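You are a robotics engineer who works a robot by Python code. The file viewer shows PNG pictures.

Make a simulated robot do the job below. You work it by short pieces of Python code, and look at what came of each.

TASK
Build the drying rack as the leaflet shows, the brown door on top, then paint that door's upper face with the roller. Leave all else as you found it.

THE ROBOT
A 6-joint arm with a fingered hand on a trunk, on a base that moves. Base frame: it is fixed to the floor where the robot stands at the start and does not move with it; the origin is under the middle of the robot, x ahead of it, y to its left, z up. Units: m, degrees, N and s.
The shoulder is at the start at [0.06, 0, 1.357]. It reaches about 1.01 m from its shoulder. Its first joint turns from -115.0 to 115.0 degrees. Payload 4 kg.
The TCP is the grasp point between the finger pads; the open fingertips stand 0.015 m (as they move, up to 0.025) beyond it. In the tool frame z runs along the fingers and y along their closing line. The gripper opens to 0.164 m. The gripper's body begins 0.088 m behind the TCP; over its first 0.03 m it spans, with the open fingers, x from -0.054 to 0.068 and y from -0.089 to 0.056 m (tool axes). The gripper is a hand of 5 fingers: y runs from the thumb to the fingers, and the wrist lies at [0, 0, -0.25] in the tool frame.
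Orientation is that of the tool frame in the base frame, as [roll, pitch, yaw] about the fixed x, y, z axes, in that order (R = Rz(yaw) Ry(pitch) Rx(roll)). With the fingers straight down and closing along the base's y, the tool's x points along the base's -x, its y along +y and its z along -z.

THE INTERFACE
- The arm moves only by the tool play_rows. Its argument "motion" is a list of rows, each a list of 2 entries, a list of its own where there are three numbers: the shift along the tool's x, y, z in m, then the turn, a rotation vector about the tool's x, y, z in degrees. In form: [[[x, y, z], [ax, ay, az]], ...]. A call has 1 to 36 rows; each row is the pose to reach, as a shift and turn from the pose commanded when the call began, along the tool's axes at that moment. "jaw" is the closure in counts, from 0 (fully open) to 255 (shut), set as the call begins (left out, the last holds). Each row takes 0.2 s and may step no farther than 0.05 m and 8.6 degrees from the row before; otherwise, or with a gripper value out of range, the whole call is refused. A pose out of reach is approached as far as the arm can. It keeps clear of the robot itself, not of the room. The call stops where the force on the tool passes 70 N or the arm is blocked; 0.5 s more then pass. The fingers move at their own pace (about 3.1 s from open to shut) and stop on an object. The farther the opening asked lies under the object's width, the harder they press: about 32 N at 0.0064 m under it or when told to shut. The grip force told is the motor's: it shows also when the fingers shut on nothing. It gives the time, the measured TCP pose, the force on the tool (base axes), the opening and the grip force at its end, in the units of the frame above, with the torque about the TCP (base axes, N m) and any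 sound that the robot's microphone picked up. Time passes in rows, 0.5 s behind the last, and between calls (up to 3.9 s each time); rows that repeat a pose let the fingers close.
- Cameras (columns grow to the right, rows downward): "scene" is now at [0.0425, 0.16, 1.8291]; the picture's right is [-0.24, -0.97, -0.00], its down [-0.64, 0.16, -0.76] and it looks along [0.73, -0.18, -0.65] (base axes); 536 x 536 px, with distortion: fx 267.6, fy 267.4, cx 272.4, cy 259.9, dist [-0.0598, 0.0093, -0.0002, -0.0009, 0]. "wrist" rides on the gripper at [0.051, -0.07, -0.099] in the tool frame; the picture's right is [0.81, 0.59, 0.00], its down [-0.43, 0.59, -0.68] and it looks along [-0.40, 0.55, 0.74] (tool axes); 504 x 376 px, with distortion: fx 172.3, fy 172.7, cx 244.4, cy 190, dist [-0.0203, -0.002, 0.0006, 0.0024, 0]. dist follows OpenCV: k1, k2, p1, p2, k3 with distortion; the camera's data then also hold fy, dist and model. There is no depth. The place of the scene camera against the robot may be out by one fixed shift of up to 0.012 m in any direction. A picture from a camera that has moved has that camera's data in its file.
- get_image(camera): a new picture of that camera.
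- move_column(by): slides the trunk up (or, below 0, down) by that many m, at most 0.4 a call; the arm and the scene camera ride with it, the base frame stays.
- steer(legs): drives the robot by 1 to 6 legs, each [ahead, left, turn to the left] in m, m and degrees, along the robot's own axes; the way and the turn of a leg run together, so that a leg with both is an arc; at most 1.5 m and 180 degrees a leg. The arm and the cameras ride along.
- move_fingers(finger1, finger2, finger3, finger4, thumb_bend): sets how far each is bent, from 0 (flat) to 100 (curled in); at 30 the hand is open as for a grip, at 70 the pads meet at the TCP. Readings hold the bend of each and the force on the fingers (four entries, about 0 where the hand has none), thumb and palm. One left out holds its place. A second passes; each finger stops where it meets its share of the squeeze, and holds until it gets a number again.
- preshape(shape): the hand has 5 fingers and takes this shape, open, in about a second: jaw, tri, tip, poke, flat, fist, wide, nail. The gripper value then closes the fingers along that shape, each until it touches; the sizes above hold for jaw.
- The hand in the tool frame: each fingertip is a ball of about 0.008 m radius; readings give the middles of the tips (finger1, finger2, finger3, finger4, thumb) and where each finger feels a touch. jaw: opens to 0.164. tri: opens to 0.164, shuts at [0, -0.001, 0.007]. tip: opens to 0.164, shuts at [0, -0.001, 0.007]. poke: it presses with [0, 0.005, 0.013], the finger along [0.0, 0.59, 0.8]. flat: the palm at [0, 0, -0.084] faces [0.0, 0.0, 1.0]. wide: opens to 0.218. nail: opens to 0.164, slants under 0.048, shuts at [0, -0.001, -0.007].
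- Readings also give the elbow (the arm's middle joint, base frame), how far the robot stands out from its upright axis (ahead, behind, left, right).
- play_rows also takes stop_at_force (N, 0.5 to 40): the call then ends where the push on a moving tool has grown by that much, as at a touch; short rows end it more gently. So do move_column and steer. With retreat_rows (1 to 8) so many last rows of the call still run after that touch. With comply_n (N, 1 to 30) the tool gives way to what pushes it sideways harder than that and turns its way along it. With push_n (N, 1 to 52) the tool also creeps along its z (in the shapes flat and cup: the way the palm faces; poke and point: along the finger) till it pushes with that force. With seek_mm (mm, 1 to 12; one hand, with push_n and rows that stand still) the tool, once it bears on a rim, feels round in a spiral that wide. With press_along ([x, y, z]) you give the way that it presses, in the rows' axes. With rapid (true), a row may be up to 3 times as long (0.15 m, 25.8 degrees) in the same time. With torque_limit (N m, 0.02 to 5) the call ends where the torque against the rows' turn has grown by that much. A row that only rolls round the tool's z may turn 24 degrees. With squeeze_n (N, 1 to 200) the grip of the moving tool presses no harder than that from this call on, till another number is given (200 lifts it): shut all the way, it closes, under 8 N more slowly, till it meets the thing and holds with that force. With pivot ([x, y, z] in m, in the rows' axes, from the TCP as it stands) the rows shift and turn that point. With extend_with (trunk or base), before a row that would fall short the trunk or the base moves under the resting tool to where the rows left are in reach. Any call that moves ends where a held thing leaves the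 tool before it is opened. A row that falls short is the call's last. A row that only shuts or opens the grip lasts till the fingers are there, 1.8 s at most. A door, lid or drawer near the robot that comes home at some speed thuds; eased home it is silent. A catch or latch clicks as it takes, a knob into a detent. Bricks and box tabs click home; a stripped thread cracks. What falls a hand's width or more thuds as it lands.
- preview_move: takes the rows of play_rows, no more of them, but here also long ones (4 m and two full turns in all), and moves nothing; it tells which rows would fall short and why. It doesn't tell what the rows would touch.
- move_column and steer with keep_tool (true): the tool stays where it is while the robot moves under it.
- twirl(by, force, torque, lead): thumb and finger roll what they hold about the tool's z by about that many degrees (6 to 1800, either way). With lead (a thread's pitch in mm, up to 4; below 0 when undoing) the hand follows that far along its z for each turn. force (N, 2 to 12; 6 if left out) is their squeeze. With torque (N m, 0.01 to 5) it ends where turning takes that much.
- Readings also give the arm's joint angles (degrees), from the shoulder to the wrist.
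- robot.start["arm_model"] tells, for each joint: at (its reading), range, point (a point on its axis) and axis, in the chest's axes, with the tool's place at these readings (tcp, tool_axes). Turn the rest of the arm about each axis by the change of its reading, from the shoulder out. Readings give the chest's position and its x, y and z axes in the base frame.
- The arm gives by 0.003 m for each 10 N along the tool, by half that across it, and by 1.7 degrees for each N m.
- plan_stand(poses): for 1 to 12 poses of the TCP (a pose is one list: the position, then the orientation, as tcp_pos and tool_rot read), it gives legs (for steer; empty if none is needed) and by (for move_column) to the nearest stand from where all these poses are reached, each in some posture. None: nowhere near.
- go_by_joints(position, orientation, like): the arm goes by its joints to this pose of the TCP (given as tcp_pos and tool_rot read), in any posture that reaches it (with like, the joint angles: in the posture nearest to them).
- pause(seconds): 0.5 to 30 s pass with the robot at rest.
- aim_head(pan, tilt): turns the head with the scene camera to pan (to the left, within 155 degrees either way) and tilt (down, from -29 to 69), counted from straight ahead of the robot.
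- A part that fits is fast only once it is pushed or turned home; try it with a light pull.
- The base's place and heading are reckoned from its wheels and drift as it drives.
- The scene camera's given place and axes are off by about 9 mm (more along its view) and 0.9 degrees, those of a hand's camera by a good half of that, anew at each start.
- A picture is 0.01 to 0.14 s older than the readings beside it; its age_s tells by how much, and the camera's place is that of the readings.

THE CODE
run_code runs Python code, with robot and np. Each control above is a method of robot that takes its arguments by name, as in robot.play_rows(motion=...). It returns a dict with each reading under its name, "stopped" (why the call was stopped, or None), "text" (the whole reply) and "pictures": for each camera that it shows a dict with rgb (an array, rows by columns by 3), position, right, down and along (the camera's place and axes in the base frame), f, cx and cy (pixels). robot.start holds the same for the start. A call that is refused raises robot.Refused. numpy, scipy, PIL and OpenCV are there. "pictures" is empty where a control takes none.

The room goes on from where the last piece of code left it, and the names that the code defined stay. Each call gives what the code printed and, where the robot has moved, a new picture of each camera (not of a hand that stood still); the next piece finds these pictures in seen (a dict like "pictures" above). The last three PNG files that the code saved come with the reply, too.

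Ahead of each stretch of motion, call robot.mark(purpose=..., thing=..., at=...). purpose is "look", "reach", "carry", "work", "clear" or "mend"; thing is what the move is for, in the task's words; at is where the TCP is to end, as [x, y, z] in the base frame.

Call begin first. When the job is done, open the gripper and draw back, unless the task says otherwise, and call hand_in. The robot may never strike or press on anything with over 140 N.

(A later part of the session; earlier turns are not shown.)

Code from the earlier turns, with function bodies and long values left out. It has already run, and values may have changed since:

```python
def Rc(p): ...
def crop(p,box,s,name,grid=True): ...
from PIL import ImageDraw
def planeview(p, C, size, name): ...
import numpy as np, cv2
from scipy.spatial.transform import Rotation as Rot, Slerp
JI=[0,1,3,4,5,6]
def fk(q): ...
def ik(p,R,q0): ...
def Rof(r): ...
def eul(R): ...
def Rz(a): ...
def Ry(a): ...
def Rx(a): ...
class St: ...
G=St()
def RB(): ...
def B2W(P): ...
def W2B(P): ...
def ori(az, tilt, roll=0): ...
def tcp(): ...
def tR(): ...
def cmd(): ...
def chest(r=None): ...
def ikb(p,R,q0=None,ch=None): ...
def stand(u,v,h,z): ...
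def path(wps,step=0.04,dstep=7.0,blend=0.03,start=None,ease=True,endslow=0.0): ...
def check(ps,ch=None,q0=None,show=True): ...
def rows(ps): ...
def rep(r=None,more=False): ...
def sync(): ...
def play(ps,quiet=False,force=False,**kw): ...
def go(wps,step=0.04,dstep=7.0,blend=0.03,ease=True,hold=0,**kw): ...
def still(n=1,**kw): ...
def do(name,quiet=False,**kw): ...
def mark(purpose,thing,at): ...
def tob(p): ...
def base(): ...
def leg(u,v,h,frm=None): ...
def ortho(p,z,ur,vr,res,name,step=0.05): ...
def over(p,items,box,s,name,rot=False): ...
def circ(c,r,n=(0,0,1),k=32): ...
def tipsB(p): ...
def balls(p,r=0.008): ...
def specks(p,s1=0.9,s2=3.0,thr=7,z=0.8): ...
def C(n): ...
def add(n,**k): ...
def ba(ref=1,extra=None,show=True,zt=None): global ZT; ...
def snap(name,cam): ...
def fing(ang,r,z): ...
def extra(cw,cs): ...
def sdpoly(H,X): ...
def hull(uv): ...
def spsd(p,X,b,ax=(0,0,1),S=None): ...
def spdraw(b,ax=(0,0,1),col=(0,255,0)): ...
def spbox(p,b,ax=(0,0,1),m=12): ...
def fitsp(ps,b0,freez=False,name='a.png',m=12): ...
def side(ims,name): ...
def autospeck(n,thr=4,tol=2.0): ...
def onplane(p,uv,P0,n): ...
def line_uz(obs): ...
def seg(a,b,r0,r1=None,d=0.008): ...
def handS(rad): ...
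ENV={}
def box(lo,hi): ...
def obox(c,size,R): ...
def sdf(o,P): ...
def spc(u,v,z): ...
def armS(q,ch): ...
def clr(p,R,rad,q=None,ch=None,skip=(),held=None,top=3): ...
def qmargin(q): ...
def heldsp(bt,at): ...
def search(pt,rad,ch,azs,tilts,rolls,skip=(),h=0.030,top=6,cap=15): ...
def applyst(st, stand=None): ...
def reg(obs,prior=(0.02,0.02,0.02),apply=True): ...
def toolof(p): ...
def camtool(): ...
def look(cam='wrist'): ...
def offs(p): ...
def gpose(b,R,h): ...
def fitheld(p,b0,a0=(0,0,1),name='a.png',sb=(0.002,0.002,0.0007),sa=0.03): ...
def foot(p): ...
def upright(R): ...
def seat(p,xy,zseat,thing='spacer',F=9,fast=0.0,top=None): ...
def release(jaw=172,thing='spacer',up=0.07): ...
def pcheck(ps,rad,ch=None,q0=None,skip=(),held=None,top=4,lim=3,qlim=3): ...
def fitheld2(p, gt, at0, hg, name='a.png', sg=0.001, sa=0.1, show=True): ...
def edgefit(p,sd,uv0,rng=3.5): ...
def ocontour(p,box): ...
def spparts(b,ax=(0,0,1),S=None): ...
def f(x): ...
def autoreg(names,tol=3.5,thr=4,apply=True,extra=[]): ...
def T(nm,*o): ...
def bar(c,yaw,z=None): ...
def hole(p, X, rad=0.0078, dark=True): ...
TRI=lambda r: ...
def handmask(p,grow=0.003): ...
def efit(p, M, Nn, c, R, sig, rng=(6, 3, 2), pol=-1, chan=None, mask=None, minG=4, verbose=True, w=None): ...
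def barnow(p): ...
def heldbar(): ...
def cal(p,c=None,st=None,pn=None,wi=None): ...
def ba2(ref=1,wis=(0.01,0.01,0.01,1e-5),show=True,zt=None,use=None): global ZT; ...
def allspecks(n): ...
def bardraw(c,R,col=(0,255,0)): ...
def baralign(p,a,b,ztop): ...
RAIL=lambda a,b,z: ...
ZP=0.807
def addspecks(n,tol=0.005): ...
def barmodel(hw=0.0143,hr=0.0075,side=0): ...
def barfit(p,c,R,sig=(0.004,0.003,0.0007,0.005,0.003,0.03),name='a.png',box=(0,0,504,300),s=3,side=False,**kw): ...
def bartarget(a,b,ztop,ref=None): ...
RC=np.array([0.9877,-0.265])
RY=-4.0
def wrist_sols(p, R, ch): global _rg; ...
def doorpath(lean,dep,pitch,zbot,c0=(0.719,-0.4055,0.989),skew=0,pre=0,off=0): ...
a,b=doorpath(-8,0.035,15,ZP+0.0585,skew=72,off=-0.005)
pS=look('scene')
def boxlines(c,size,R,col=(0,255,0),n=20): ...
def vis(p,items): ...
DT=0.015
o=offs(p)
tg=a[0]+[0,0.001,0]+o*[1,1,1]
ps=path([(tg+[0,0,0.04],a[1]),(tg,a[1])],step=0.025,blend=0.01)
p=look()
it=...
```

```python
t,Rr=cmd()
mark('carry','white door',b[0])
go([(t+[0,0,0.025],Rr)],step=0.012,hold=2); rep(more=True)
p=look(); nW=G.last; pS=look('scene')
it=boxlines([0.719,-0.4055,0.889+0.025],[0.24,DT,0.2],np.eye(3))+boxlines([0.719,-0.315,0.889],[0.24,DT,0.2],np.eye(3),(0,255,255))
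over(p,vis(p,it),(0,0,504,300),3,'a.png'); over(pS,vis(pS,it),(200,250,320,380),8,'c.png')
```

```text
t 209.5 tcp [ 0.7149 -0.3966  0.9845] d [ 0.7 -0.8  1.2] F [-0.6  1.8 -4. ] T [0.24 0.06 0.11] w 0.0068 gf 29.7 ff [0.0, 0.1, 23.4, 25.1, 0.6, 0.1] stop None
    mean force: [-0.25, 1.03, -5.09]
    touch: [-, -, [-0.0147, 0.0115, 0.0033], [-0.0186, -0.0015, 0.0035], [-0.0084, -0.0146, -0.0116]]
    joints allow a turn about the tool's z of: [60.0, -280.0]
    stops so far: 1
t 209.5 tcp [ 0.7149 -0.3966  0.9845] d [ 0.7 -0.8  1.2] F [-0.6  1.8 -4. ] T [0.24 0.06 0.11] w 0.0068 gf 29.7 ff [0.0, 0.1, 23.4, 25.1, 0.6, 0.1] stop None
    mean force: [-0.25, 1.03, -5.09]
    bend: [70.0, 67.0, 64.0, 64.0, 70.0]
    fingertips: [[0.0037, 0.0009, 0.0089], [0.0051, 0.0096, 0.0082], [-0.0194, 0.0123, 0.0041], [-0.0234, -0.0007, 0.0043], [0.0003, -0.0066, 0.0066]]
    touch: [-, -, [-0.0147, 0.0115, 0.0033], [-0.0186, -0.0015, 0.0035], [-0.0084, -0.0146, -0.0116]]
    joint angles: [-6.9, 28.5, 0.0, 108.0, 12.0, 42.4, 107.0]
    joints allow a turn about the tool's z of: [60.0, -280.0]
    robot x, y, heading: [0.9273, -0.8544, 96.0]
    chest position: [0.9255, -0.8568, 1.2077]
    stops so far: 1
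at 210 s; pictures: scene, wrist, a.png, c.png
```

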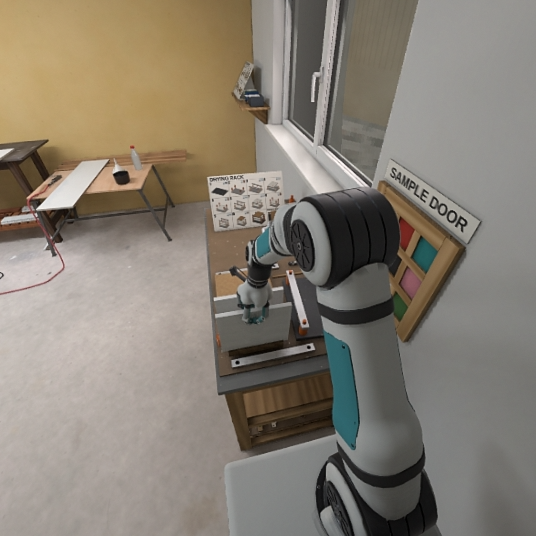

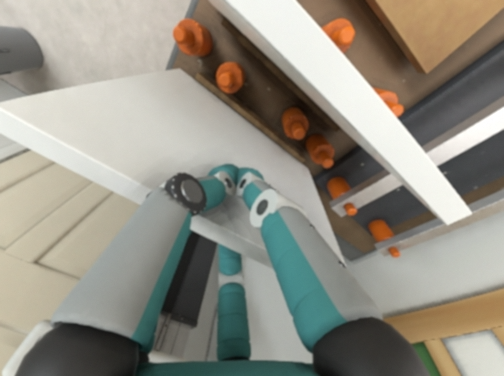

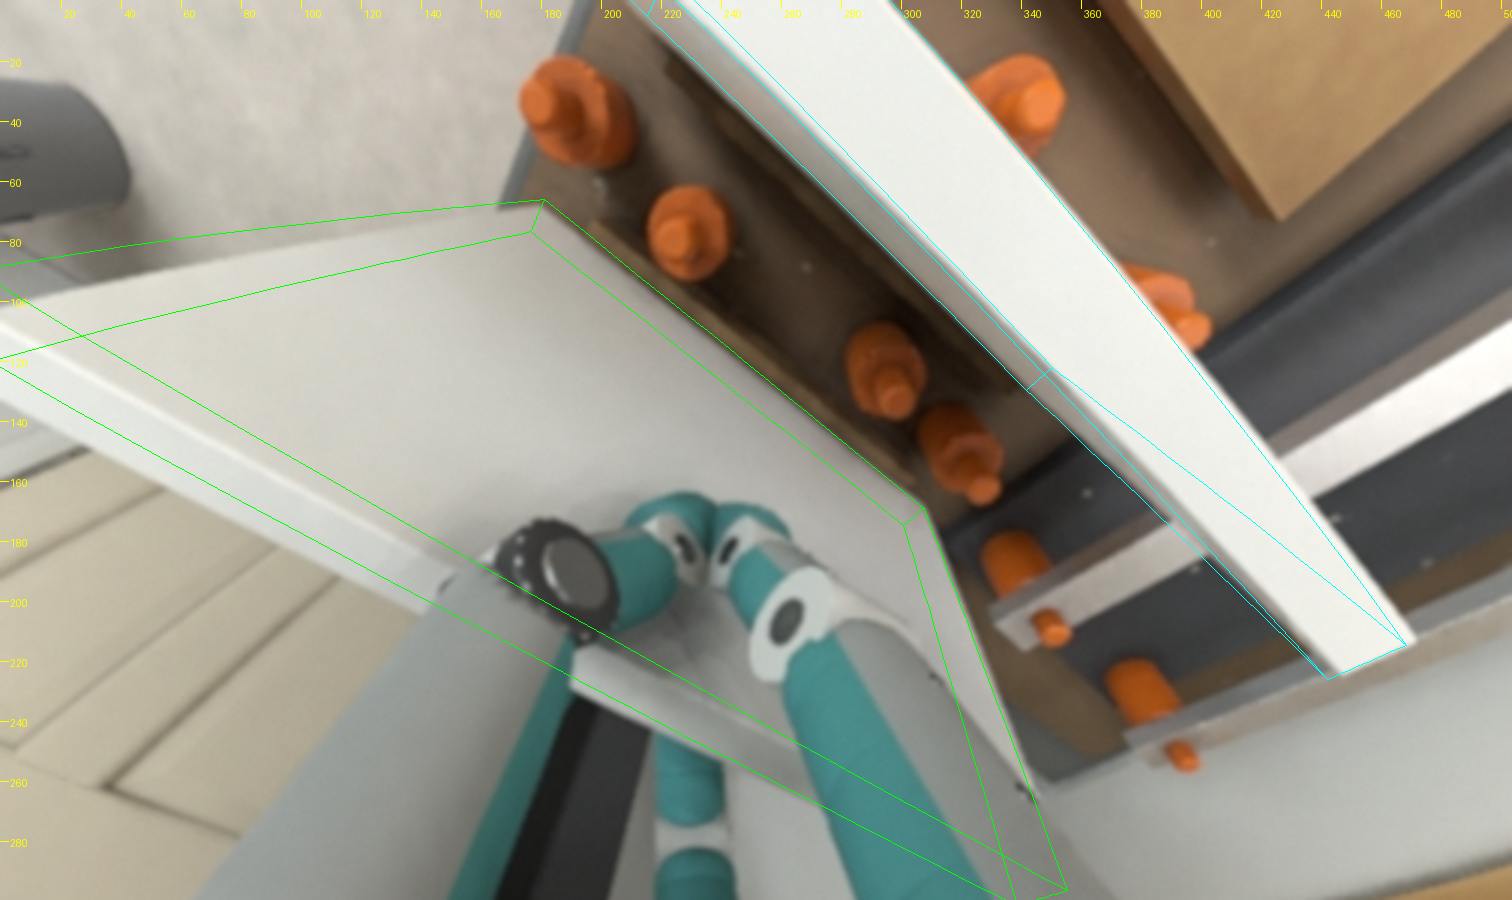

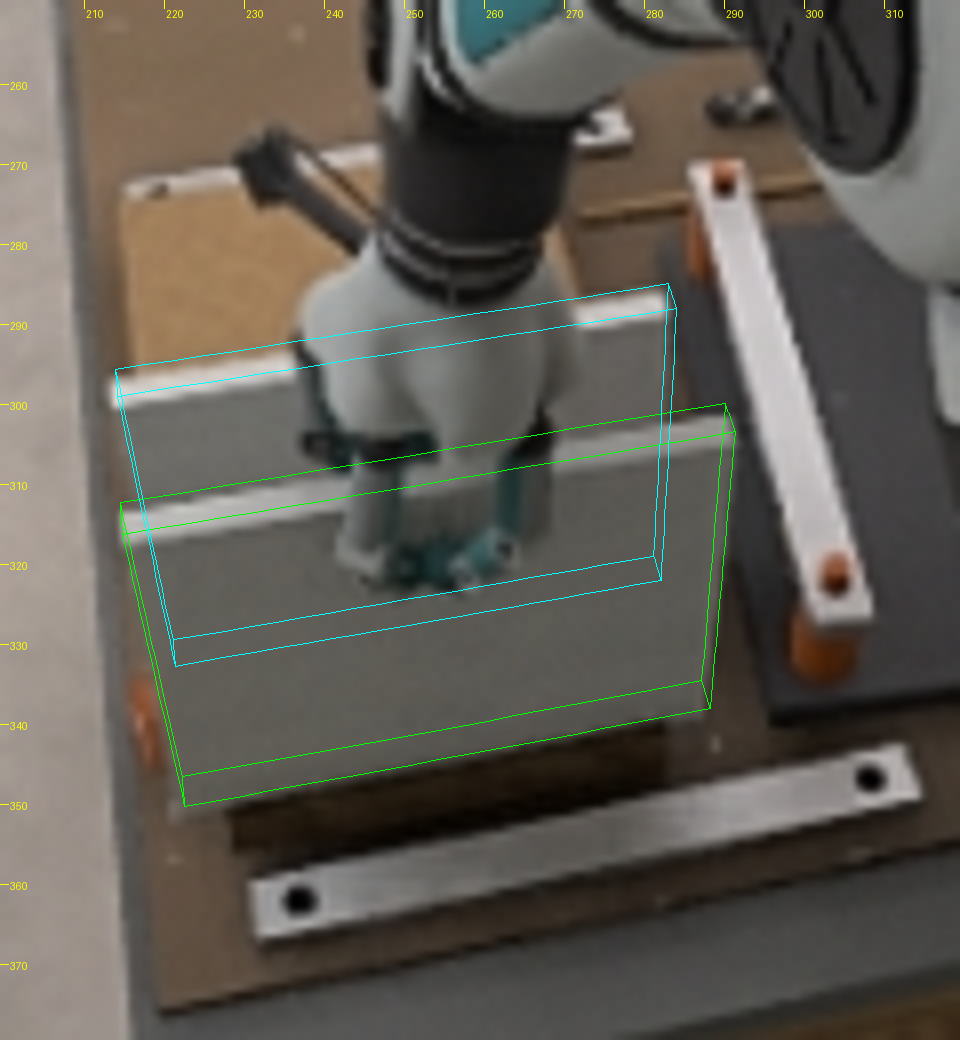

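```python
t,Rr=cmd()
ps=path([(t+[0,0,0.06],Rr),(t+[0.03,0,0.095],Rr)],step=0.018,blend=0.02); ps+=[ps[-1]]*2
pcheck(ps,0.02,skip=('door2',))
play(ps); rep(more=True)
p=look(); nW=G.last; pS=look('scene')
it=boxlines([0.749,-0.4055,0.889+0.12],[0.24,DT,0.2],np.eye(3))+boxlines([0.719,-0.315,0.889],[0.24,DT,0.2],np.eye(3),(0,255,255))
over(p,vis(p,it),(0,0,504,300),3,'a.png'); over(pS,vis(pS,it),(200,250,320,380),8,'c.png')
```

```text
n 10 maxerr 0.0 qmin [ -7.  20.   0. 105.  10.  44. 107.] qmax [ -3.  29.   0. 107.  12.  55. 108.] end [ -3.  20.   0. 105.  10.  55. 107.] dq 2
  clear [(26.4, 'door1', 'mid0', 0), (110.2, 'H', 'tip1', 0), (116.0, 'F', 'tip4', 0), (138.7, 'G', 'tip1', 0)]
t 211.6 tcp [ 0.7438 -0.3964  1.0798] d [-0.5 -0.6  1.5] F [-0.2  0.2 -4.6] T [ 0.1   0.02 -0.01] w 0.0068 gf 29.9 ff [0.0, 0.1, 24.3, 25.7, 2.7, 0.0] stop None
    mean force: [0.23, -0.09, -4.91]
    touch: [-, -, [-0.0145, 0.0111, 0.0046], [-0.0189, -0.0014, 0.0051], [-0.0069, -0.0163, -0.0109]]
    joints allow a turn about the tool's z of: [60.0, -280.0]
    stops so far: 1
t 211.6 tcp [ 0.7438 -0.3964  1.0798] d [-0.5 -0.6  1.5] F [-0.2  0.2 -4.6] T [ 0.1   0.02 -0.01] w 0.0068 gf 29.9 ff [0.0, 0.1, 24.3, 25.7, 2.7, 0.0] stop None
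    mean force: [0.23, -0.09, -4.91]
    bend: [70.0, 67.0, 64.0, 64.0, 70.0]
    fingertips: [[0.0037, 0.0009, 0.0089], [0.0055, 0.0102, 0.0084], [-0.0194, 0.0123, 0.0041], [-0.0232, -0.0008, 0.0041], [0.0003, -0.0066, 0.0066]]
    touch: [-, -, [-0.0145, 0.0111, 0.0046], [-0.0189, -0.0014, 0.0051], [-0.0069, -0.0163, -0.0109]]
    joint angles: [-3.6, 19.2, 0.0, 105.8, 10.0, 54.5, 106.9]
    joints allow a turn about the tool's z of: [60.0, -280.0]
    robot x, y, heading: [0.9273, -0.8544, 96.0]
    chest position: [0.9257, -0.8571, 1.2077]
    stops so far: 1
at 212 s; pictures: scene, wrist, a.png, c.png
```

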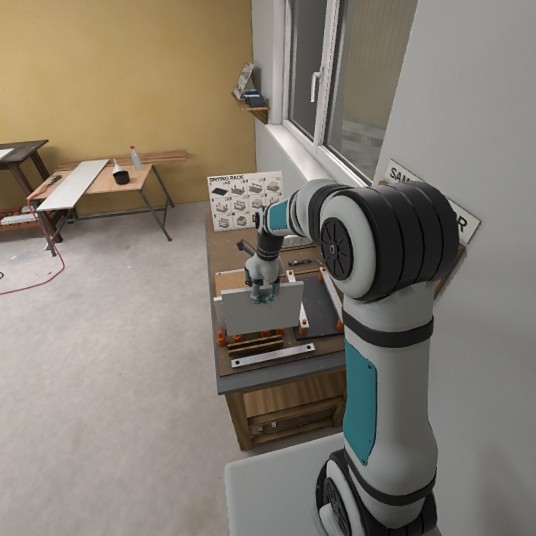

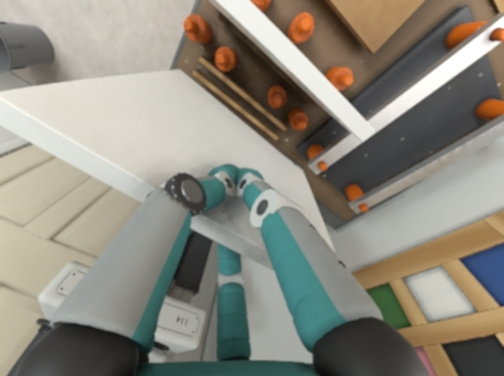

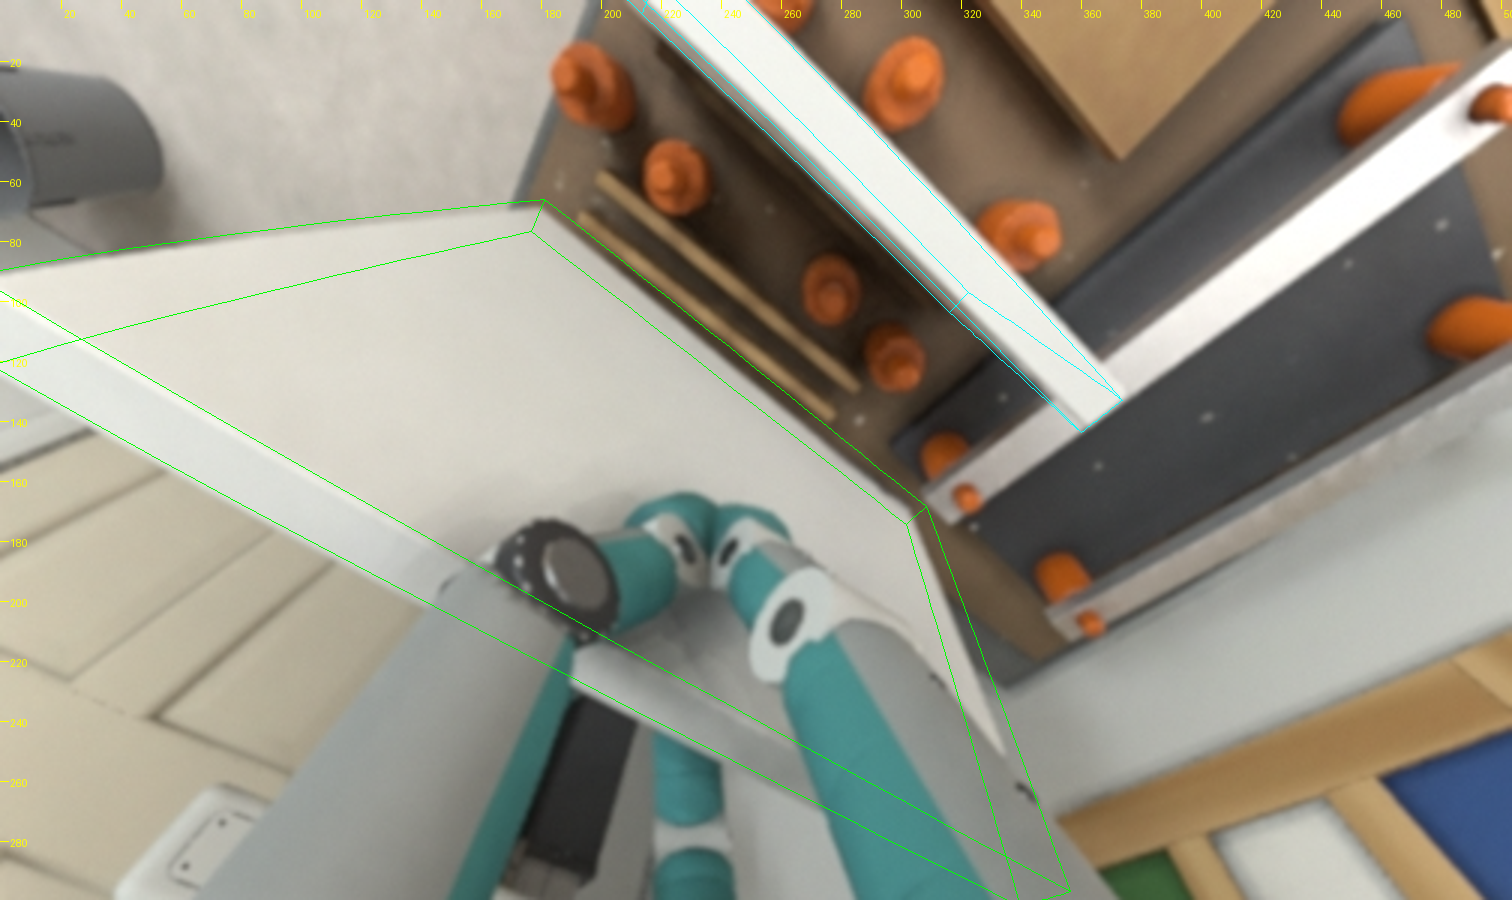

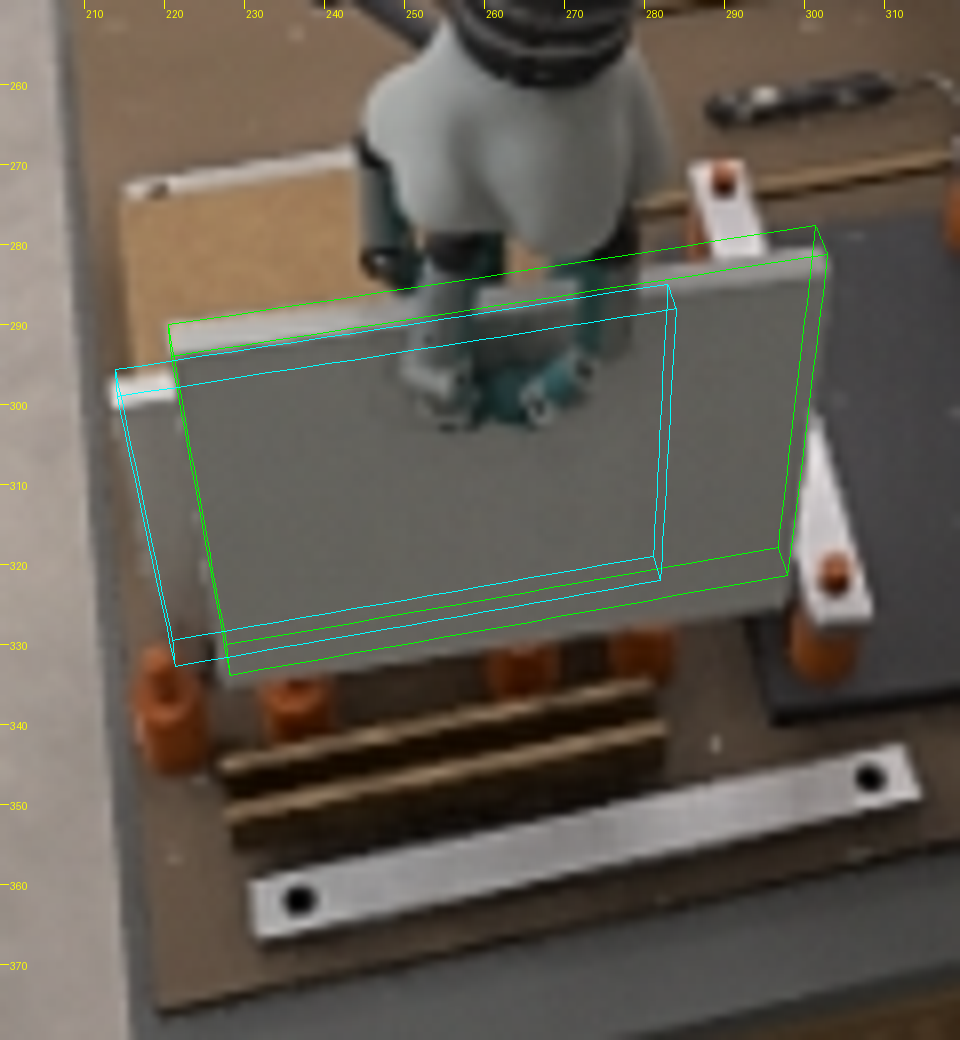

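```python
open('lib9.py','w').write('''
def doormodel(edges='lfrn',hx=0.12,hy=0.1):
    M=[];N=[]; kx=np.linspace(-hx+.004,hx-.004,60); ky=np.linspace(-hy+.004,hy-.004,50)
    if 'l' in edges: M.append(np.c_[ky*0-hx,ky,ky*0]); N.append(np.tile([-1.,0,0],(50,1)))
    if 'r' in edges: M.append(np.c_[ky*0+hx,ky,ky*0]); N.append(np.tile([1.,0,0],(50,1)))
    if 'f' in edges: M.append(np.c_[kx,kx*0+hy,kx*0]); N.append(np.tile([0,1.,0],(60,1)))
    if 'n' in edges: M.append(np.c_[kx,kx*0-hy,kx*0]); N.append(np.tile([0,-1.,0],(60,1)))
    if 'N' in edges: M.append(np.c_[kx,kx*0-hy,kx*0-DT]); N.append(np.tile([0,-1.,0],(60,1)))
    if 'L' in edges: M.append(np.c_[ky*0-hx,ky,ky*0-DT]); N.append(np.tile([-1.,0,0],(50,1)))
    return np.concatenate(M),np.concatenate(N)
def doorlines(c,R,col=(0,255,0)): return boxlines(c-R[:,2]*DT/2,[0.24,0.2,DT],R,col)
def doorfit(p,c,R,edges='lfrN',sig=(0.004,0.004,0.002,0.1,0.1,0.05),rng=(8,4,2),name='a.png',box=None,s=3,pol=0,chan=None,store=True):
    M,N=doormodel(edges); c,R=efit(p,M,N,np.array(c,float),R,sig,rng=rng,pol=pol,chan=chan,mask=handmask(p,0.001) if p['cam']=='wrist' else None)
    if p['cam']=='wrist' and store: tp,Rt=toolof(p); G.dc=Rt.T@(c-tp); G.dR=Rt.T@R
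    print('door',c.round(4),'xyz',Rot.from_matrix(R).as_euler('xyz',degrees=True).round(2))
    if name:
        box=box or ((0,0,504,320) if p['cam']=='wrist' else (250,230,400,360)); im=over(p,vis(p,doorlines(c,R)),box,s,None); d=ImageDraw.Draw(im)
        for e in (efit.E-box[:2]+.5)*s: d.ellipse([e[0]-1.5,e[1]-1.5,e[0]+1.5,e[1]+1.5],fill=(255,0,0))
        im.save(name)
    return c,R
def doornow(p):
    tp,Rt=toolof(p); return tp+Rt@G.dc,Rt@G.dR
def helddoor():
    X,Y=np.meshgrid(np.linspace(-.114,.114,20),np.linspace(-.094,.094,17)); P=np.c_[X.ravel(),Y.ravel(),np.full(X.size,-DT/2)]
    return np.c_[G.dc+P@G.dR.T,np.full(X.size,0.008)]
def toolfor(c,R):
    Rt=R@G.dR.T; return np.array(c)-Rt@G.dc,Rt
''')
exec(open('lib9.py').read())
c,R=doorfit(p,[0.749,-0.399,1.009],Rx(-90))
print(G.dc,G.dR)
ENV.pop('door2')
t,Rr=cmd()
def dpose(u,vg,zg,ang,yaw=RY,dep=0.035):
    R_=Rz(yaw)@Rx(ang-90); return toolfor(np.array([u,vg,zg])+R_@[0,0.1-dep,0],R_)
w=[dpose(0.87,-0.40,1.075,6,-3),dpose(0.975,-0.39,1.06,22),dpose(0.982,-0.375,1.02,50)]
ps=path(w,step=0.03,dstep=5)
Q=pcheck(ps,0.02,held=helddoor()); print(Q[::2,JI].round(0))
```

```text
efit n 129 rms 0.12 shift [ 1.5 -0.3 -2.9] turn [-1.5   1.43  0.68]
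door [ 0.7505 -0.4019  1.0093] xyz [-91.5    0.66  -1.44]
[0.0002 0.015  0.0681] [[ 0.2888  0.013   0.9573]
 [ 0.9484  0.1328 -0.2879]
 [-0.1309  0.9911  0.0261]]
n 16 maxerr 0.0 qmin [ -3.  15.   0. 106.  10.  21. -39.] qmax [ 29.  21.   0. 132. 125.  54. 106.] end [ 29.  21.   0. 132. 125.  32. -39.] dq 22
  clear [(10.8, 'door1', 'held', 8), (24.8, 'NR1', 'held', 5), (31.3, 'FR1', 'held', 6), (32.9, 'railN1', 'held', 10)]
[[ -3.  20. 106.  10.  54. 106.]
 [  3.  17. 109.  10.  51. 100.]
 [  9.  16. 111.  11.  47.  93.]
 [ 16.  15. 115.  17.  39.  82.]
 [ 23.  15. 118.  30.  30.  63.]
 [ 26.  15. 124.  56.  22.  34.]
 [ 27.  17. 129.  98.  22.  -9.]
 [ 29.  20. 132. 122.  31. -36.]]
at 212 s; pictures: a.png
```

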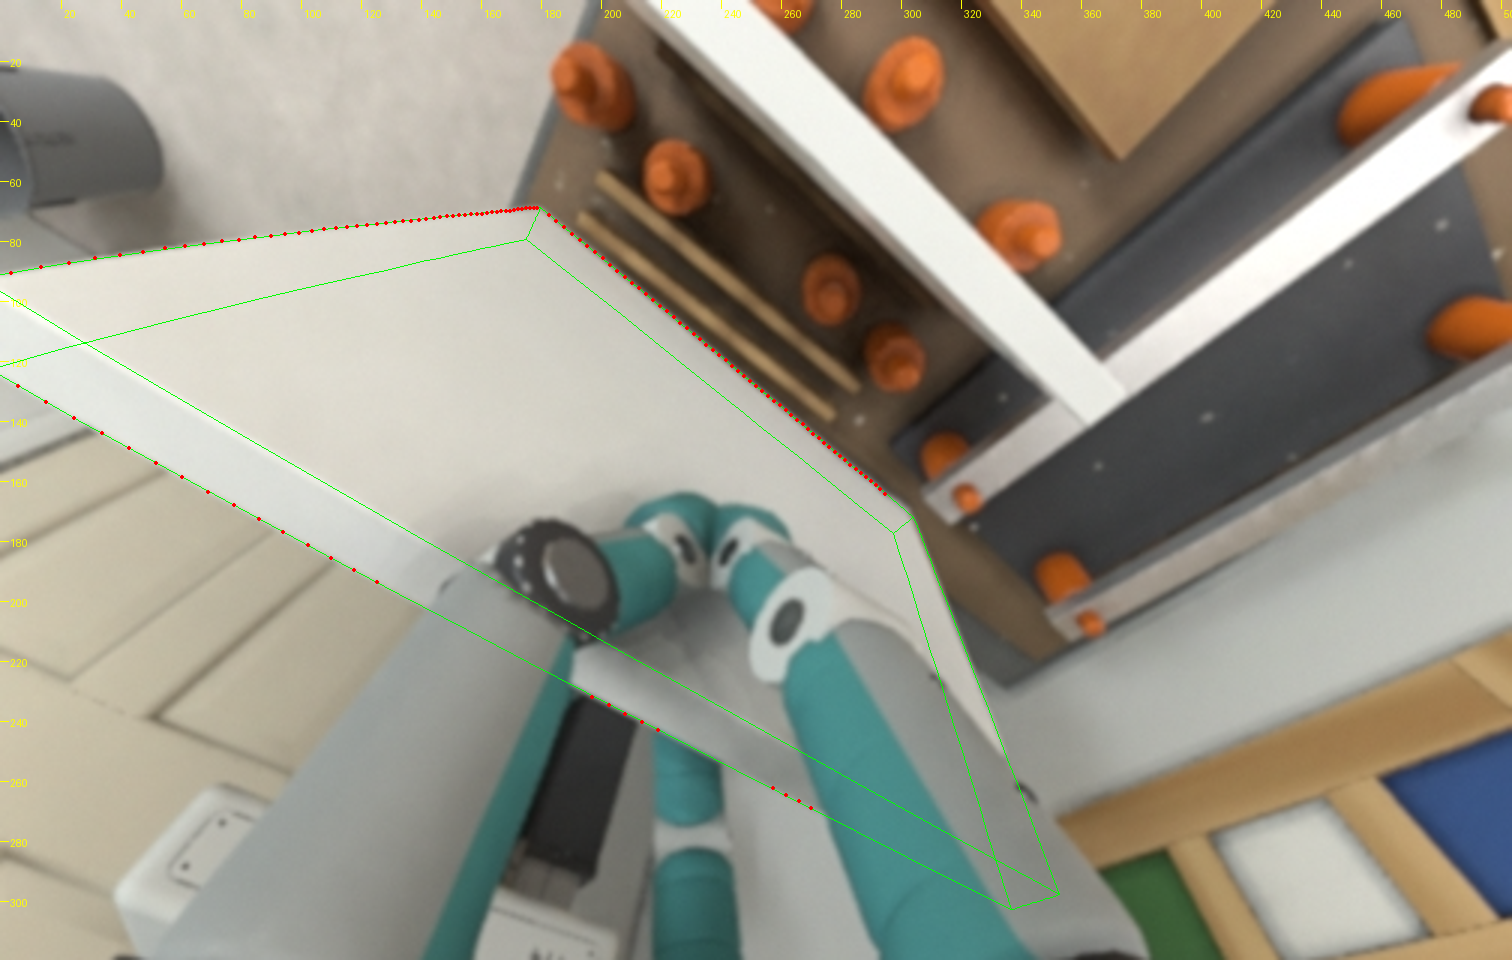

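```python
w=[dpose(0.88,-0.405,1.08,4,-3),dpose(0.985,-0.40,1.07,18),dpose(0.988,-0.375,1.035,50)]
ps=path(w,step=0.03,dstep=4); ps+=[ps[-1]]
Q=pcheck(ps,0.02,held=helddoor())
mark('carry','white door',b[0])
play(ps); rep(more=True)
p=look(); nW=G.last; pS=look('scene')
c,R=doornow(p); print(c,Rot.from_matrix(R).as_euler('xyz',degrees=True).round(2))
c,R=doorfit(p,c,R,rng=(12,6,3,2))
over(pS,vis(pS,doorlines(c,R)),(250,220,400,360),7,'c.png')
```

```text
n 19 maxerr 0.0 qmin [ -3.  14.   0. 105.  10.  22. -35.] qmax [ 30.  20.   0. 132. 121.  54. 106.] end [ 30.  19.   0. 132. 121.  31. -35.] dq 17
  clear [(28.7, 'NR1', 'held', 6), (29.4, 'FR1', 'held', 6), (29.5, 'door1', 'held', 10), (41.0, 'railN1', 'held', 10)]
t 216.1 tcp [ 0.9838 -0.3767  1.0381] d [ 1.3 -0.2 -1.6] F [ 0.5  0.6 -5.2] T [-0.25  0.01  0.01] w 0.0068 gf 30.3 ff [0.0, 0.1, 25.7, 27.7, 6.7, 0.0] stop None
    touch: [-, -, [-0.0152, 0.0108, 0.0058], [-0.0193, -0.0028, 0.0056], [-0.0062, -0.0162, -0.0118]]
    joints allow a turn about the tool's z of: [210.0, -130.0]
    stops so far: 1
t 216.1 tcp [ 0.9838 -0.3767  1.0381] d [ 1.3 -0.2 -1.6] F [ 0.5  0.6 -5.2] T [-0.25  0.01  0.01] w 0.0068 gf 30.3 ff [0.0, 0.1, 25.7, 27.7, 6.7, 0.0] stop None
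    bend: [71.0, 67.0, 65.0, 64.0, 70.0]
    fingertips: [[0.0033, 0.0017, 0.0079], [0.0052, 0.0117, 0.0081], [-0.0199, 0.0114, 0.0041], [-0.0244, -0.0012, 0.0044], [0.0003, -0.0066, 0.0066]]
    touch: [-, -, [-0.0152, 0.0108, 0.0058], [-0.0193, -0.0028, 0.0056], [-0.0062, -0.0162, -0.0118]]
    joint angles: [29.8, 18.6, 0.0, 132.6, 121.0, 31.7, -35.2]
    joints allow a turn about the tool's z of: [210.0, -130.0]
    robot x, y, heading: [0.9274, -0.8544, 96.0]
    chest position: [0.9272, -0.8566, 1.2078]
    stops so far: 1
[ 0.991  -0.3266  0.9926] [-40.06   0.26  -3.81]
efit n 122 rms 0.13 shift [-0.1 -0.1 -2.4] turn [-2.    1.7   0.27]
door [ 0.9908 -0.3282  0.9908] xyz [-42.07   1.72  -4.72]
at 216 s; pictures: scene, wrist, a.png, c.png
```

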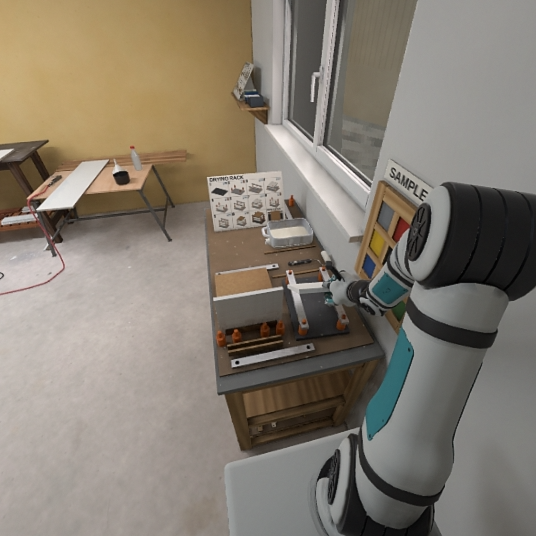

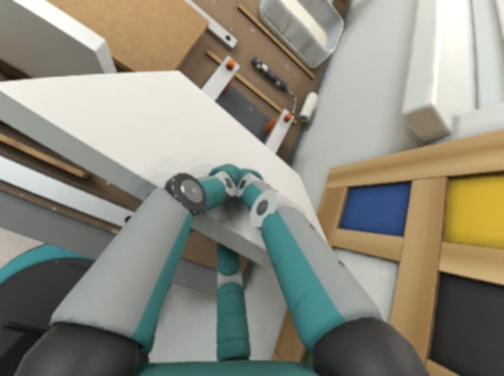

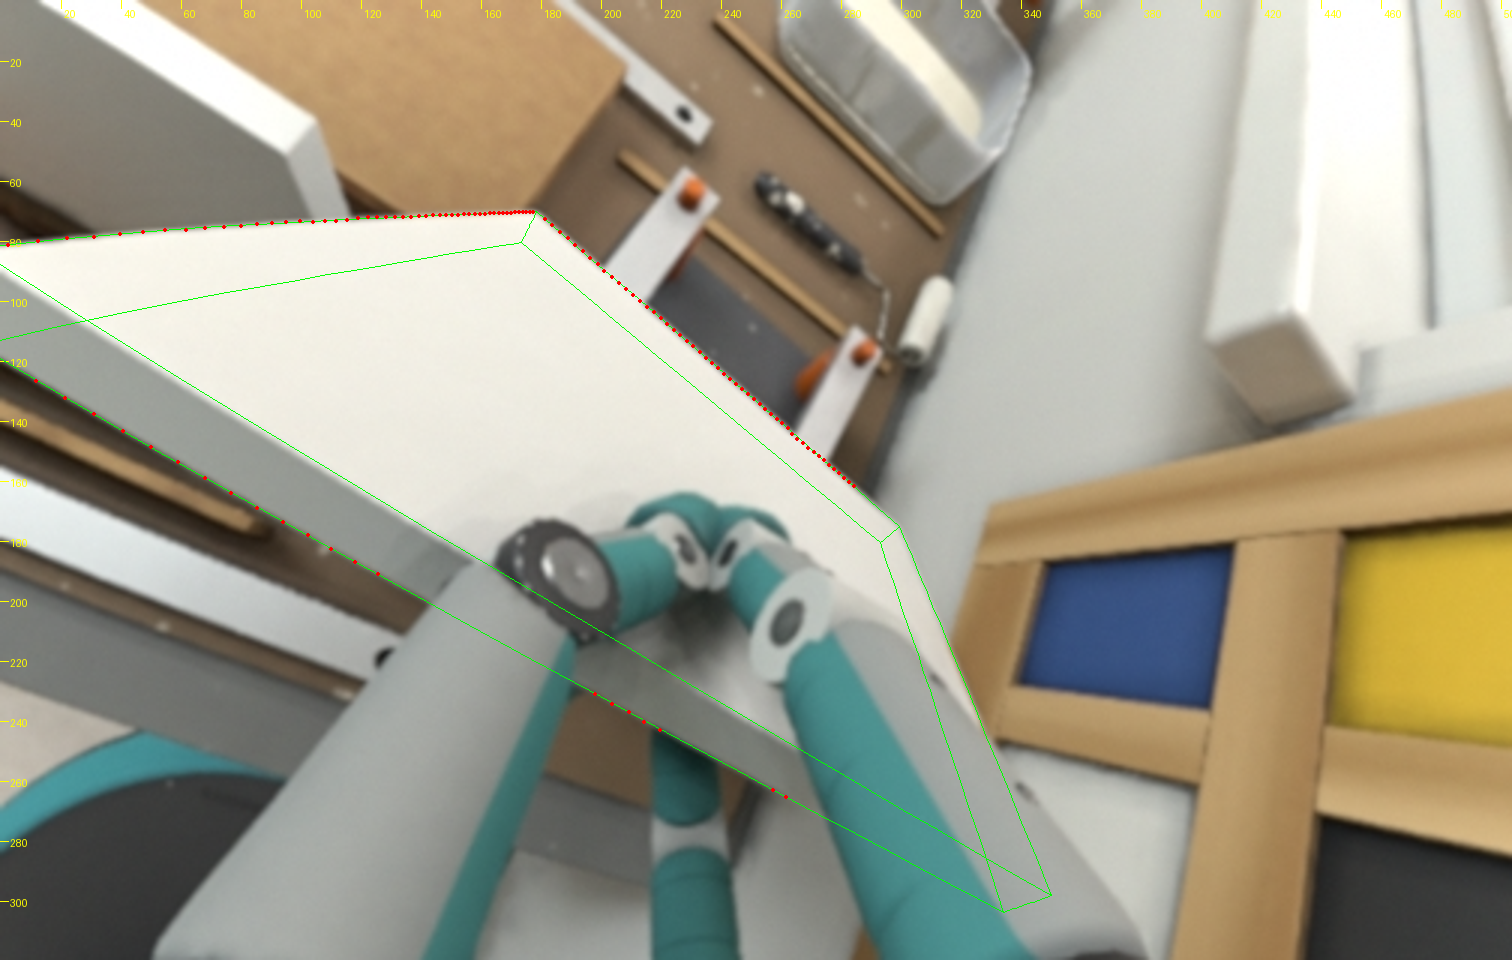

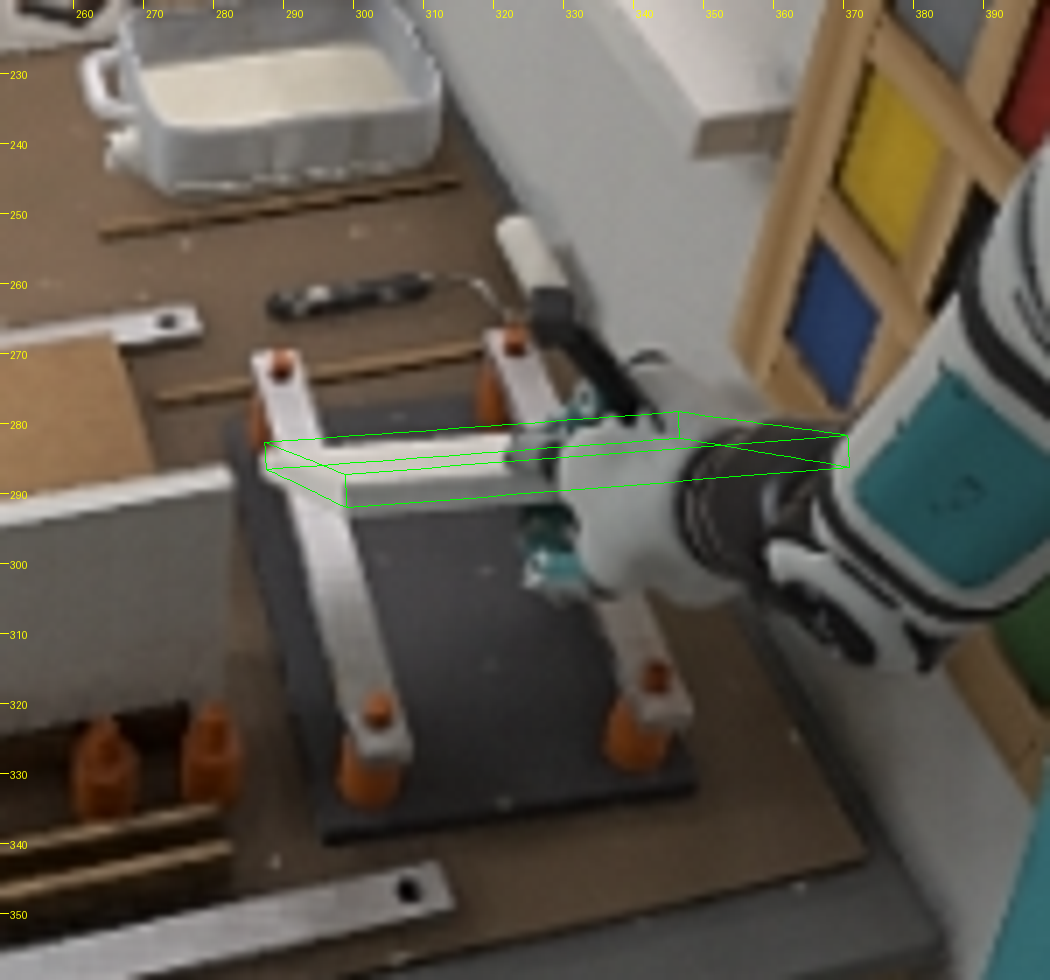

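```python
ZR=ZP+0.0585
def dflat(z,ang=0,du=0,dv=0):
    R_=Rz(RY)@Rx(-ang); return toolfor(np.array([RC[0]+du,RC[1]+dv,z]),R_)
for ang in (0,2,5):
  for cz in (1.207,1.12,1.07,1.03):
    ch_=stand(0.8193,-0.9633,90.8,cz); x=dflat(ZR+DT+0.1*np.sin(np.radians(ang)),ang); q,e=wrist_sols(*x,ch_)
    print(ang,cz,q[JI].round(0),clr(*x,0.02,q,ch_,top=3),clr(*x,0.036,q,ch_,top=2))
print(x[0],x[1][:,2])
```

```text
0 1.207 [ 29.  73. 110. 148.  96. -77.] [(12.0, 'NR1', 'prox4'), (14.3, 'FR1', 'prox1'), (16.7, 'plate', 'prox3')] [(6.1, 'NR1', 'prox4'), (7.6, 'plate', 'prox3')]
0 1.12 [ 29.  58. 121. 148.  93. -75.] [(12.0, 'NR1', 'prox4'), (14.3, 'FR1', 'prox1'), (16.7, 'plate', 'prox3')] [(6.1, 'NR1', 'prox4'), (7.6, 'plate', 'prox3')]
0 1.07 [ 29.  50. 126. 148.  89. -73.] [(12.0, 'NR1', 'prox4'), (14.3, 'FR1', 'prox1'), (16.7, 'plate', 'prox3')] [(6.1, 'NR1', 'prox4'), (7.6, 'plate', 'prox3')]
0 1.03 [ 29.  43. 129. 148.  86. -71.] [(12.0, 'NR1', 'prox4'), (14.3, 'FR1', 'prox1'), (16.7, 'plate', 'prox3')] [(6.1, 'NR1', 'prox4'), (7.6, 'plate', 'prox3')]
2 1.207 [ 29.  71. 112. 148.  94. -76.] [(14.3, 'FR1', 'prox2'), (16.4, 'railF1', 'palm'), (16.6, 'NR1', 'prox4')] [(9.8, 'FR1', 'prox2'), (12.9, 'NR1', 'prox4')]
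2 1.12 [ 29.  56. 122. 148.  90. -74.] [(14.3, 'FR1', 'prox2'), (16.4, 'railF1', 'palm'), (16.6, 'NR1', 'prox4')] [(9.8, 'FR1', 'prox2'), (12.9, 'NR1', 'prox4')]
2 1.07 [ 29.  47. 127. 148.  86. -72.] [(14.3, 'FR1', 'prox2'), (16.4, 'railF1', 'palm'), (16.6, 'NR1', 'prox4')] [(9.8, 'FR1', 'prox2'), (12.9, 'NR1', 'prox4')]
2 1.03 [ 29.  40. 130. 148.  83. -70.] [(14.3, 'FR1', 'prox2'), (16.4, 'railF1', 'palm'), (16.6, 'NR1', 'prox4')] [(9.8, 'FR1', 'prox2'), (12.9, 'NR1', 'prox4')]
5 1.207 [ 29.  67. 115. 148.  90. -76.] [(15.7, 'FR1', 'prox2'), (16.8, 'railF1', 'palm'), (20.4, 'railN1', 'prox3')] [(9.5, 'FR1', 'prox2'), (11.3, 'railF1', 'prox2')]
5 1.12 [ 29.  52. 124. 148.  85. -73.] [(15.7, 'FR1', 'prox2'), (16.8, 'railF1', 'palm'), (20.4, 'railN1', 'prox3')] [(9.5, 'FR1', 'prox2'), (11.3, 'railF1', 'prox2')]
5 1.07 [ 29.  44. 129. 148.  81. -70.] [(15.7, 'FR1', 'prox2'), (16.8, 'railF1', 'palm'), (20.4, 'railN1', 'prox3')] [(9.5, 'FR1', 'prox2'), (11.3, 'railF1', 'prox2')]
5 1.03 [ 29.  36. 131. 148.  78. -68.] [(15.7, 'FR1', 'prox2'), (16.8, 'railF1', 'palm'), (20.4, 'railN1', 'prox3')] [(9.5, 'FR1', 'prox2'), (11.3, 'railF1', 'prox2')]
[ 0.9772 -0.3334  0.8974] [-0.058   0.9979 -0.0297]
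at 216 s; pictures: none, as the robot has not moved
```

```python
ps=path([dflat(1.045,7,dv=-0.03)],step=0.03,dstep=4.5)
Q=pcheck(ps,0.02,held=helddoor())
pe,Re=ps[-1]; print(clr(pe-[0,0,0.125],Re,0.02,Q[-1],stand(0.8193,-0.9633,90.8,1.082),held=helddoor(),top=5))
play(ps,quiet=True)
do('move_column',by=-0.125)
p=look(); nW=G.last; pS=look('scene')
c,R=doornow(p); print(c,Rot.from_matrix(R).as_euler('xyz',degrees=True).round(2))
c,R=doorfit(p,c,R,rng=(12,6,3,2))
over(pS,vis(pS,doorlines(c,R)),(250,210,400,350),7,'c.png')
```

```text
n 10 maxerr 0.0 qmin [ 30.  19.   0. 133. 124.  33. -70.] qmax [ 31.  37.   0. 136. 145.  79. -38.] end [ 31.  37.   0. 135. 145.  79. -70.] dq 6
  clear [(24.1, 'sill', 'held', 9), (30.1, 'door1', 'held', 0), (45.9, 'board', 'held', 2), (50.8, 'railF1', 'held', 0)]
Traceback (most recent call last):
  File "code114", line 2, in <module>
    Q=pcheck(ps,0.02,held=helddoor())
  File "code44", line 10, in pcheck
    assert o[0][0]>=lim and E.max()<2 and min(qmargin(q) for q in Q)>=qlim,'path not clear'
           ^^^^^^^^^^^^^^^^^^^^^^^^^^^^^^^^^^^^^^^^^^^^^^^^^^^^^^^^^^^^^^^
AssertionError: path not clear
at 216 s; pictures: none, as the robot has not moved
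```

```python
ps=path([dflat(1.045,10,dv=-0.03)],step=0.03,dstep=4.5)
Q=pcheck(ps,0.02,held=helddoor())
pe,Re=ps[-1]; cl=clr(pe-[0,0,0.125],Re,0.02,Q[-1],stand(0.8193,-0.9633,90.8,1.082),held=helddoor(),top=5); print(cl); assert cl[0][0]>12
play(ps,quiet=True)
do('move_column',by=-0.125)
p=look(); nW=G.last; pS=look('scene')
c,R=doornow(p); print(c,Rot.from_matrix(R).as_euler('xyz',degrees=True).round(2))
c,R=doorfit(p,c,R,rng=(12,6,3,2))
over(pS,vis(pS,doorlines(c,R)),(250,210,400,350),7,'c.png')
```

```text
n 10 maxerr 0.0 qmin [ 30.  19.   0. 133. 123.  33. -68.] qmax [ 31.  34.   0. 136. 145.  75. -38.] end [ 31.  34.   0. 135. 145.  75. -68.] dq 6
  clear [(28.5, 'sill', 'held', 9), (30.1, 'door1', 'held', 0), (46.0, 'board', 'held', 3), (50.7, 'railF1', 'held', 0)]
[(22.4, 'railN1', 'held'), (22.8, 'railF1', 'held'), (24.5, 'door1', 'held'), (28.1, 'FR1', 'prox2'), (35.2, 'NR1', 'prox3')]
t 220.4 tcp [ 0.9783 -0.3634  0.9344] d [ 0.4 -0.6  0.4] F [-0.2  0.3 -5.9] T [-0.33  0.08 -0.02] w 0.0068 gf 30.3 ff [0.1, 0.0, 26.5, 29.4, 9.1, 0.0] stop None
    bend: [71.0, 67.0, 65.0, 64.0, 70.0]
    fingertips: [[0.0033, 0.0017, 0.0079], [0.0041, 0.0105, 0.0079], [-0.0208, 0.0117, 0.0047], [-0.0244, -0.0012, 0.0044], [0.0003, -0.0066, 0.0066]]
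    touch: [-, -, [-0.0166, 0.0094, 0.0056], [-0.0195, -0.0023, 0.0072], [-0.0055, -0.0157, -0.0126]]
    joint angles: [31.2, 34.0, 0.0, 135.8, 145.3, 75.0, -68.1]
    robot x, y, heading: [0.9273, -0.8544, 96.0]
    chest position: [0.9274, -0.8562, 1.0847]
    stops so far: 1
[ 0.9886 -0.2972  0.9192] [-9.97  0.02 -4.29]
efit n 123 rms 0.32 shift [ 0.3  0.2 -1.1] turn [-0.58  0.83 -0.27]
door [ 0.9889 -0.2972  0.918 ] xyz [-10.56   0.8   -4.7 ]
at 220 s; pictures: scene, wrist, a.png, c.png
```

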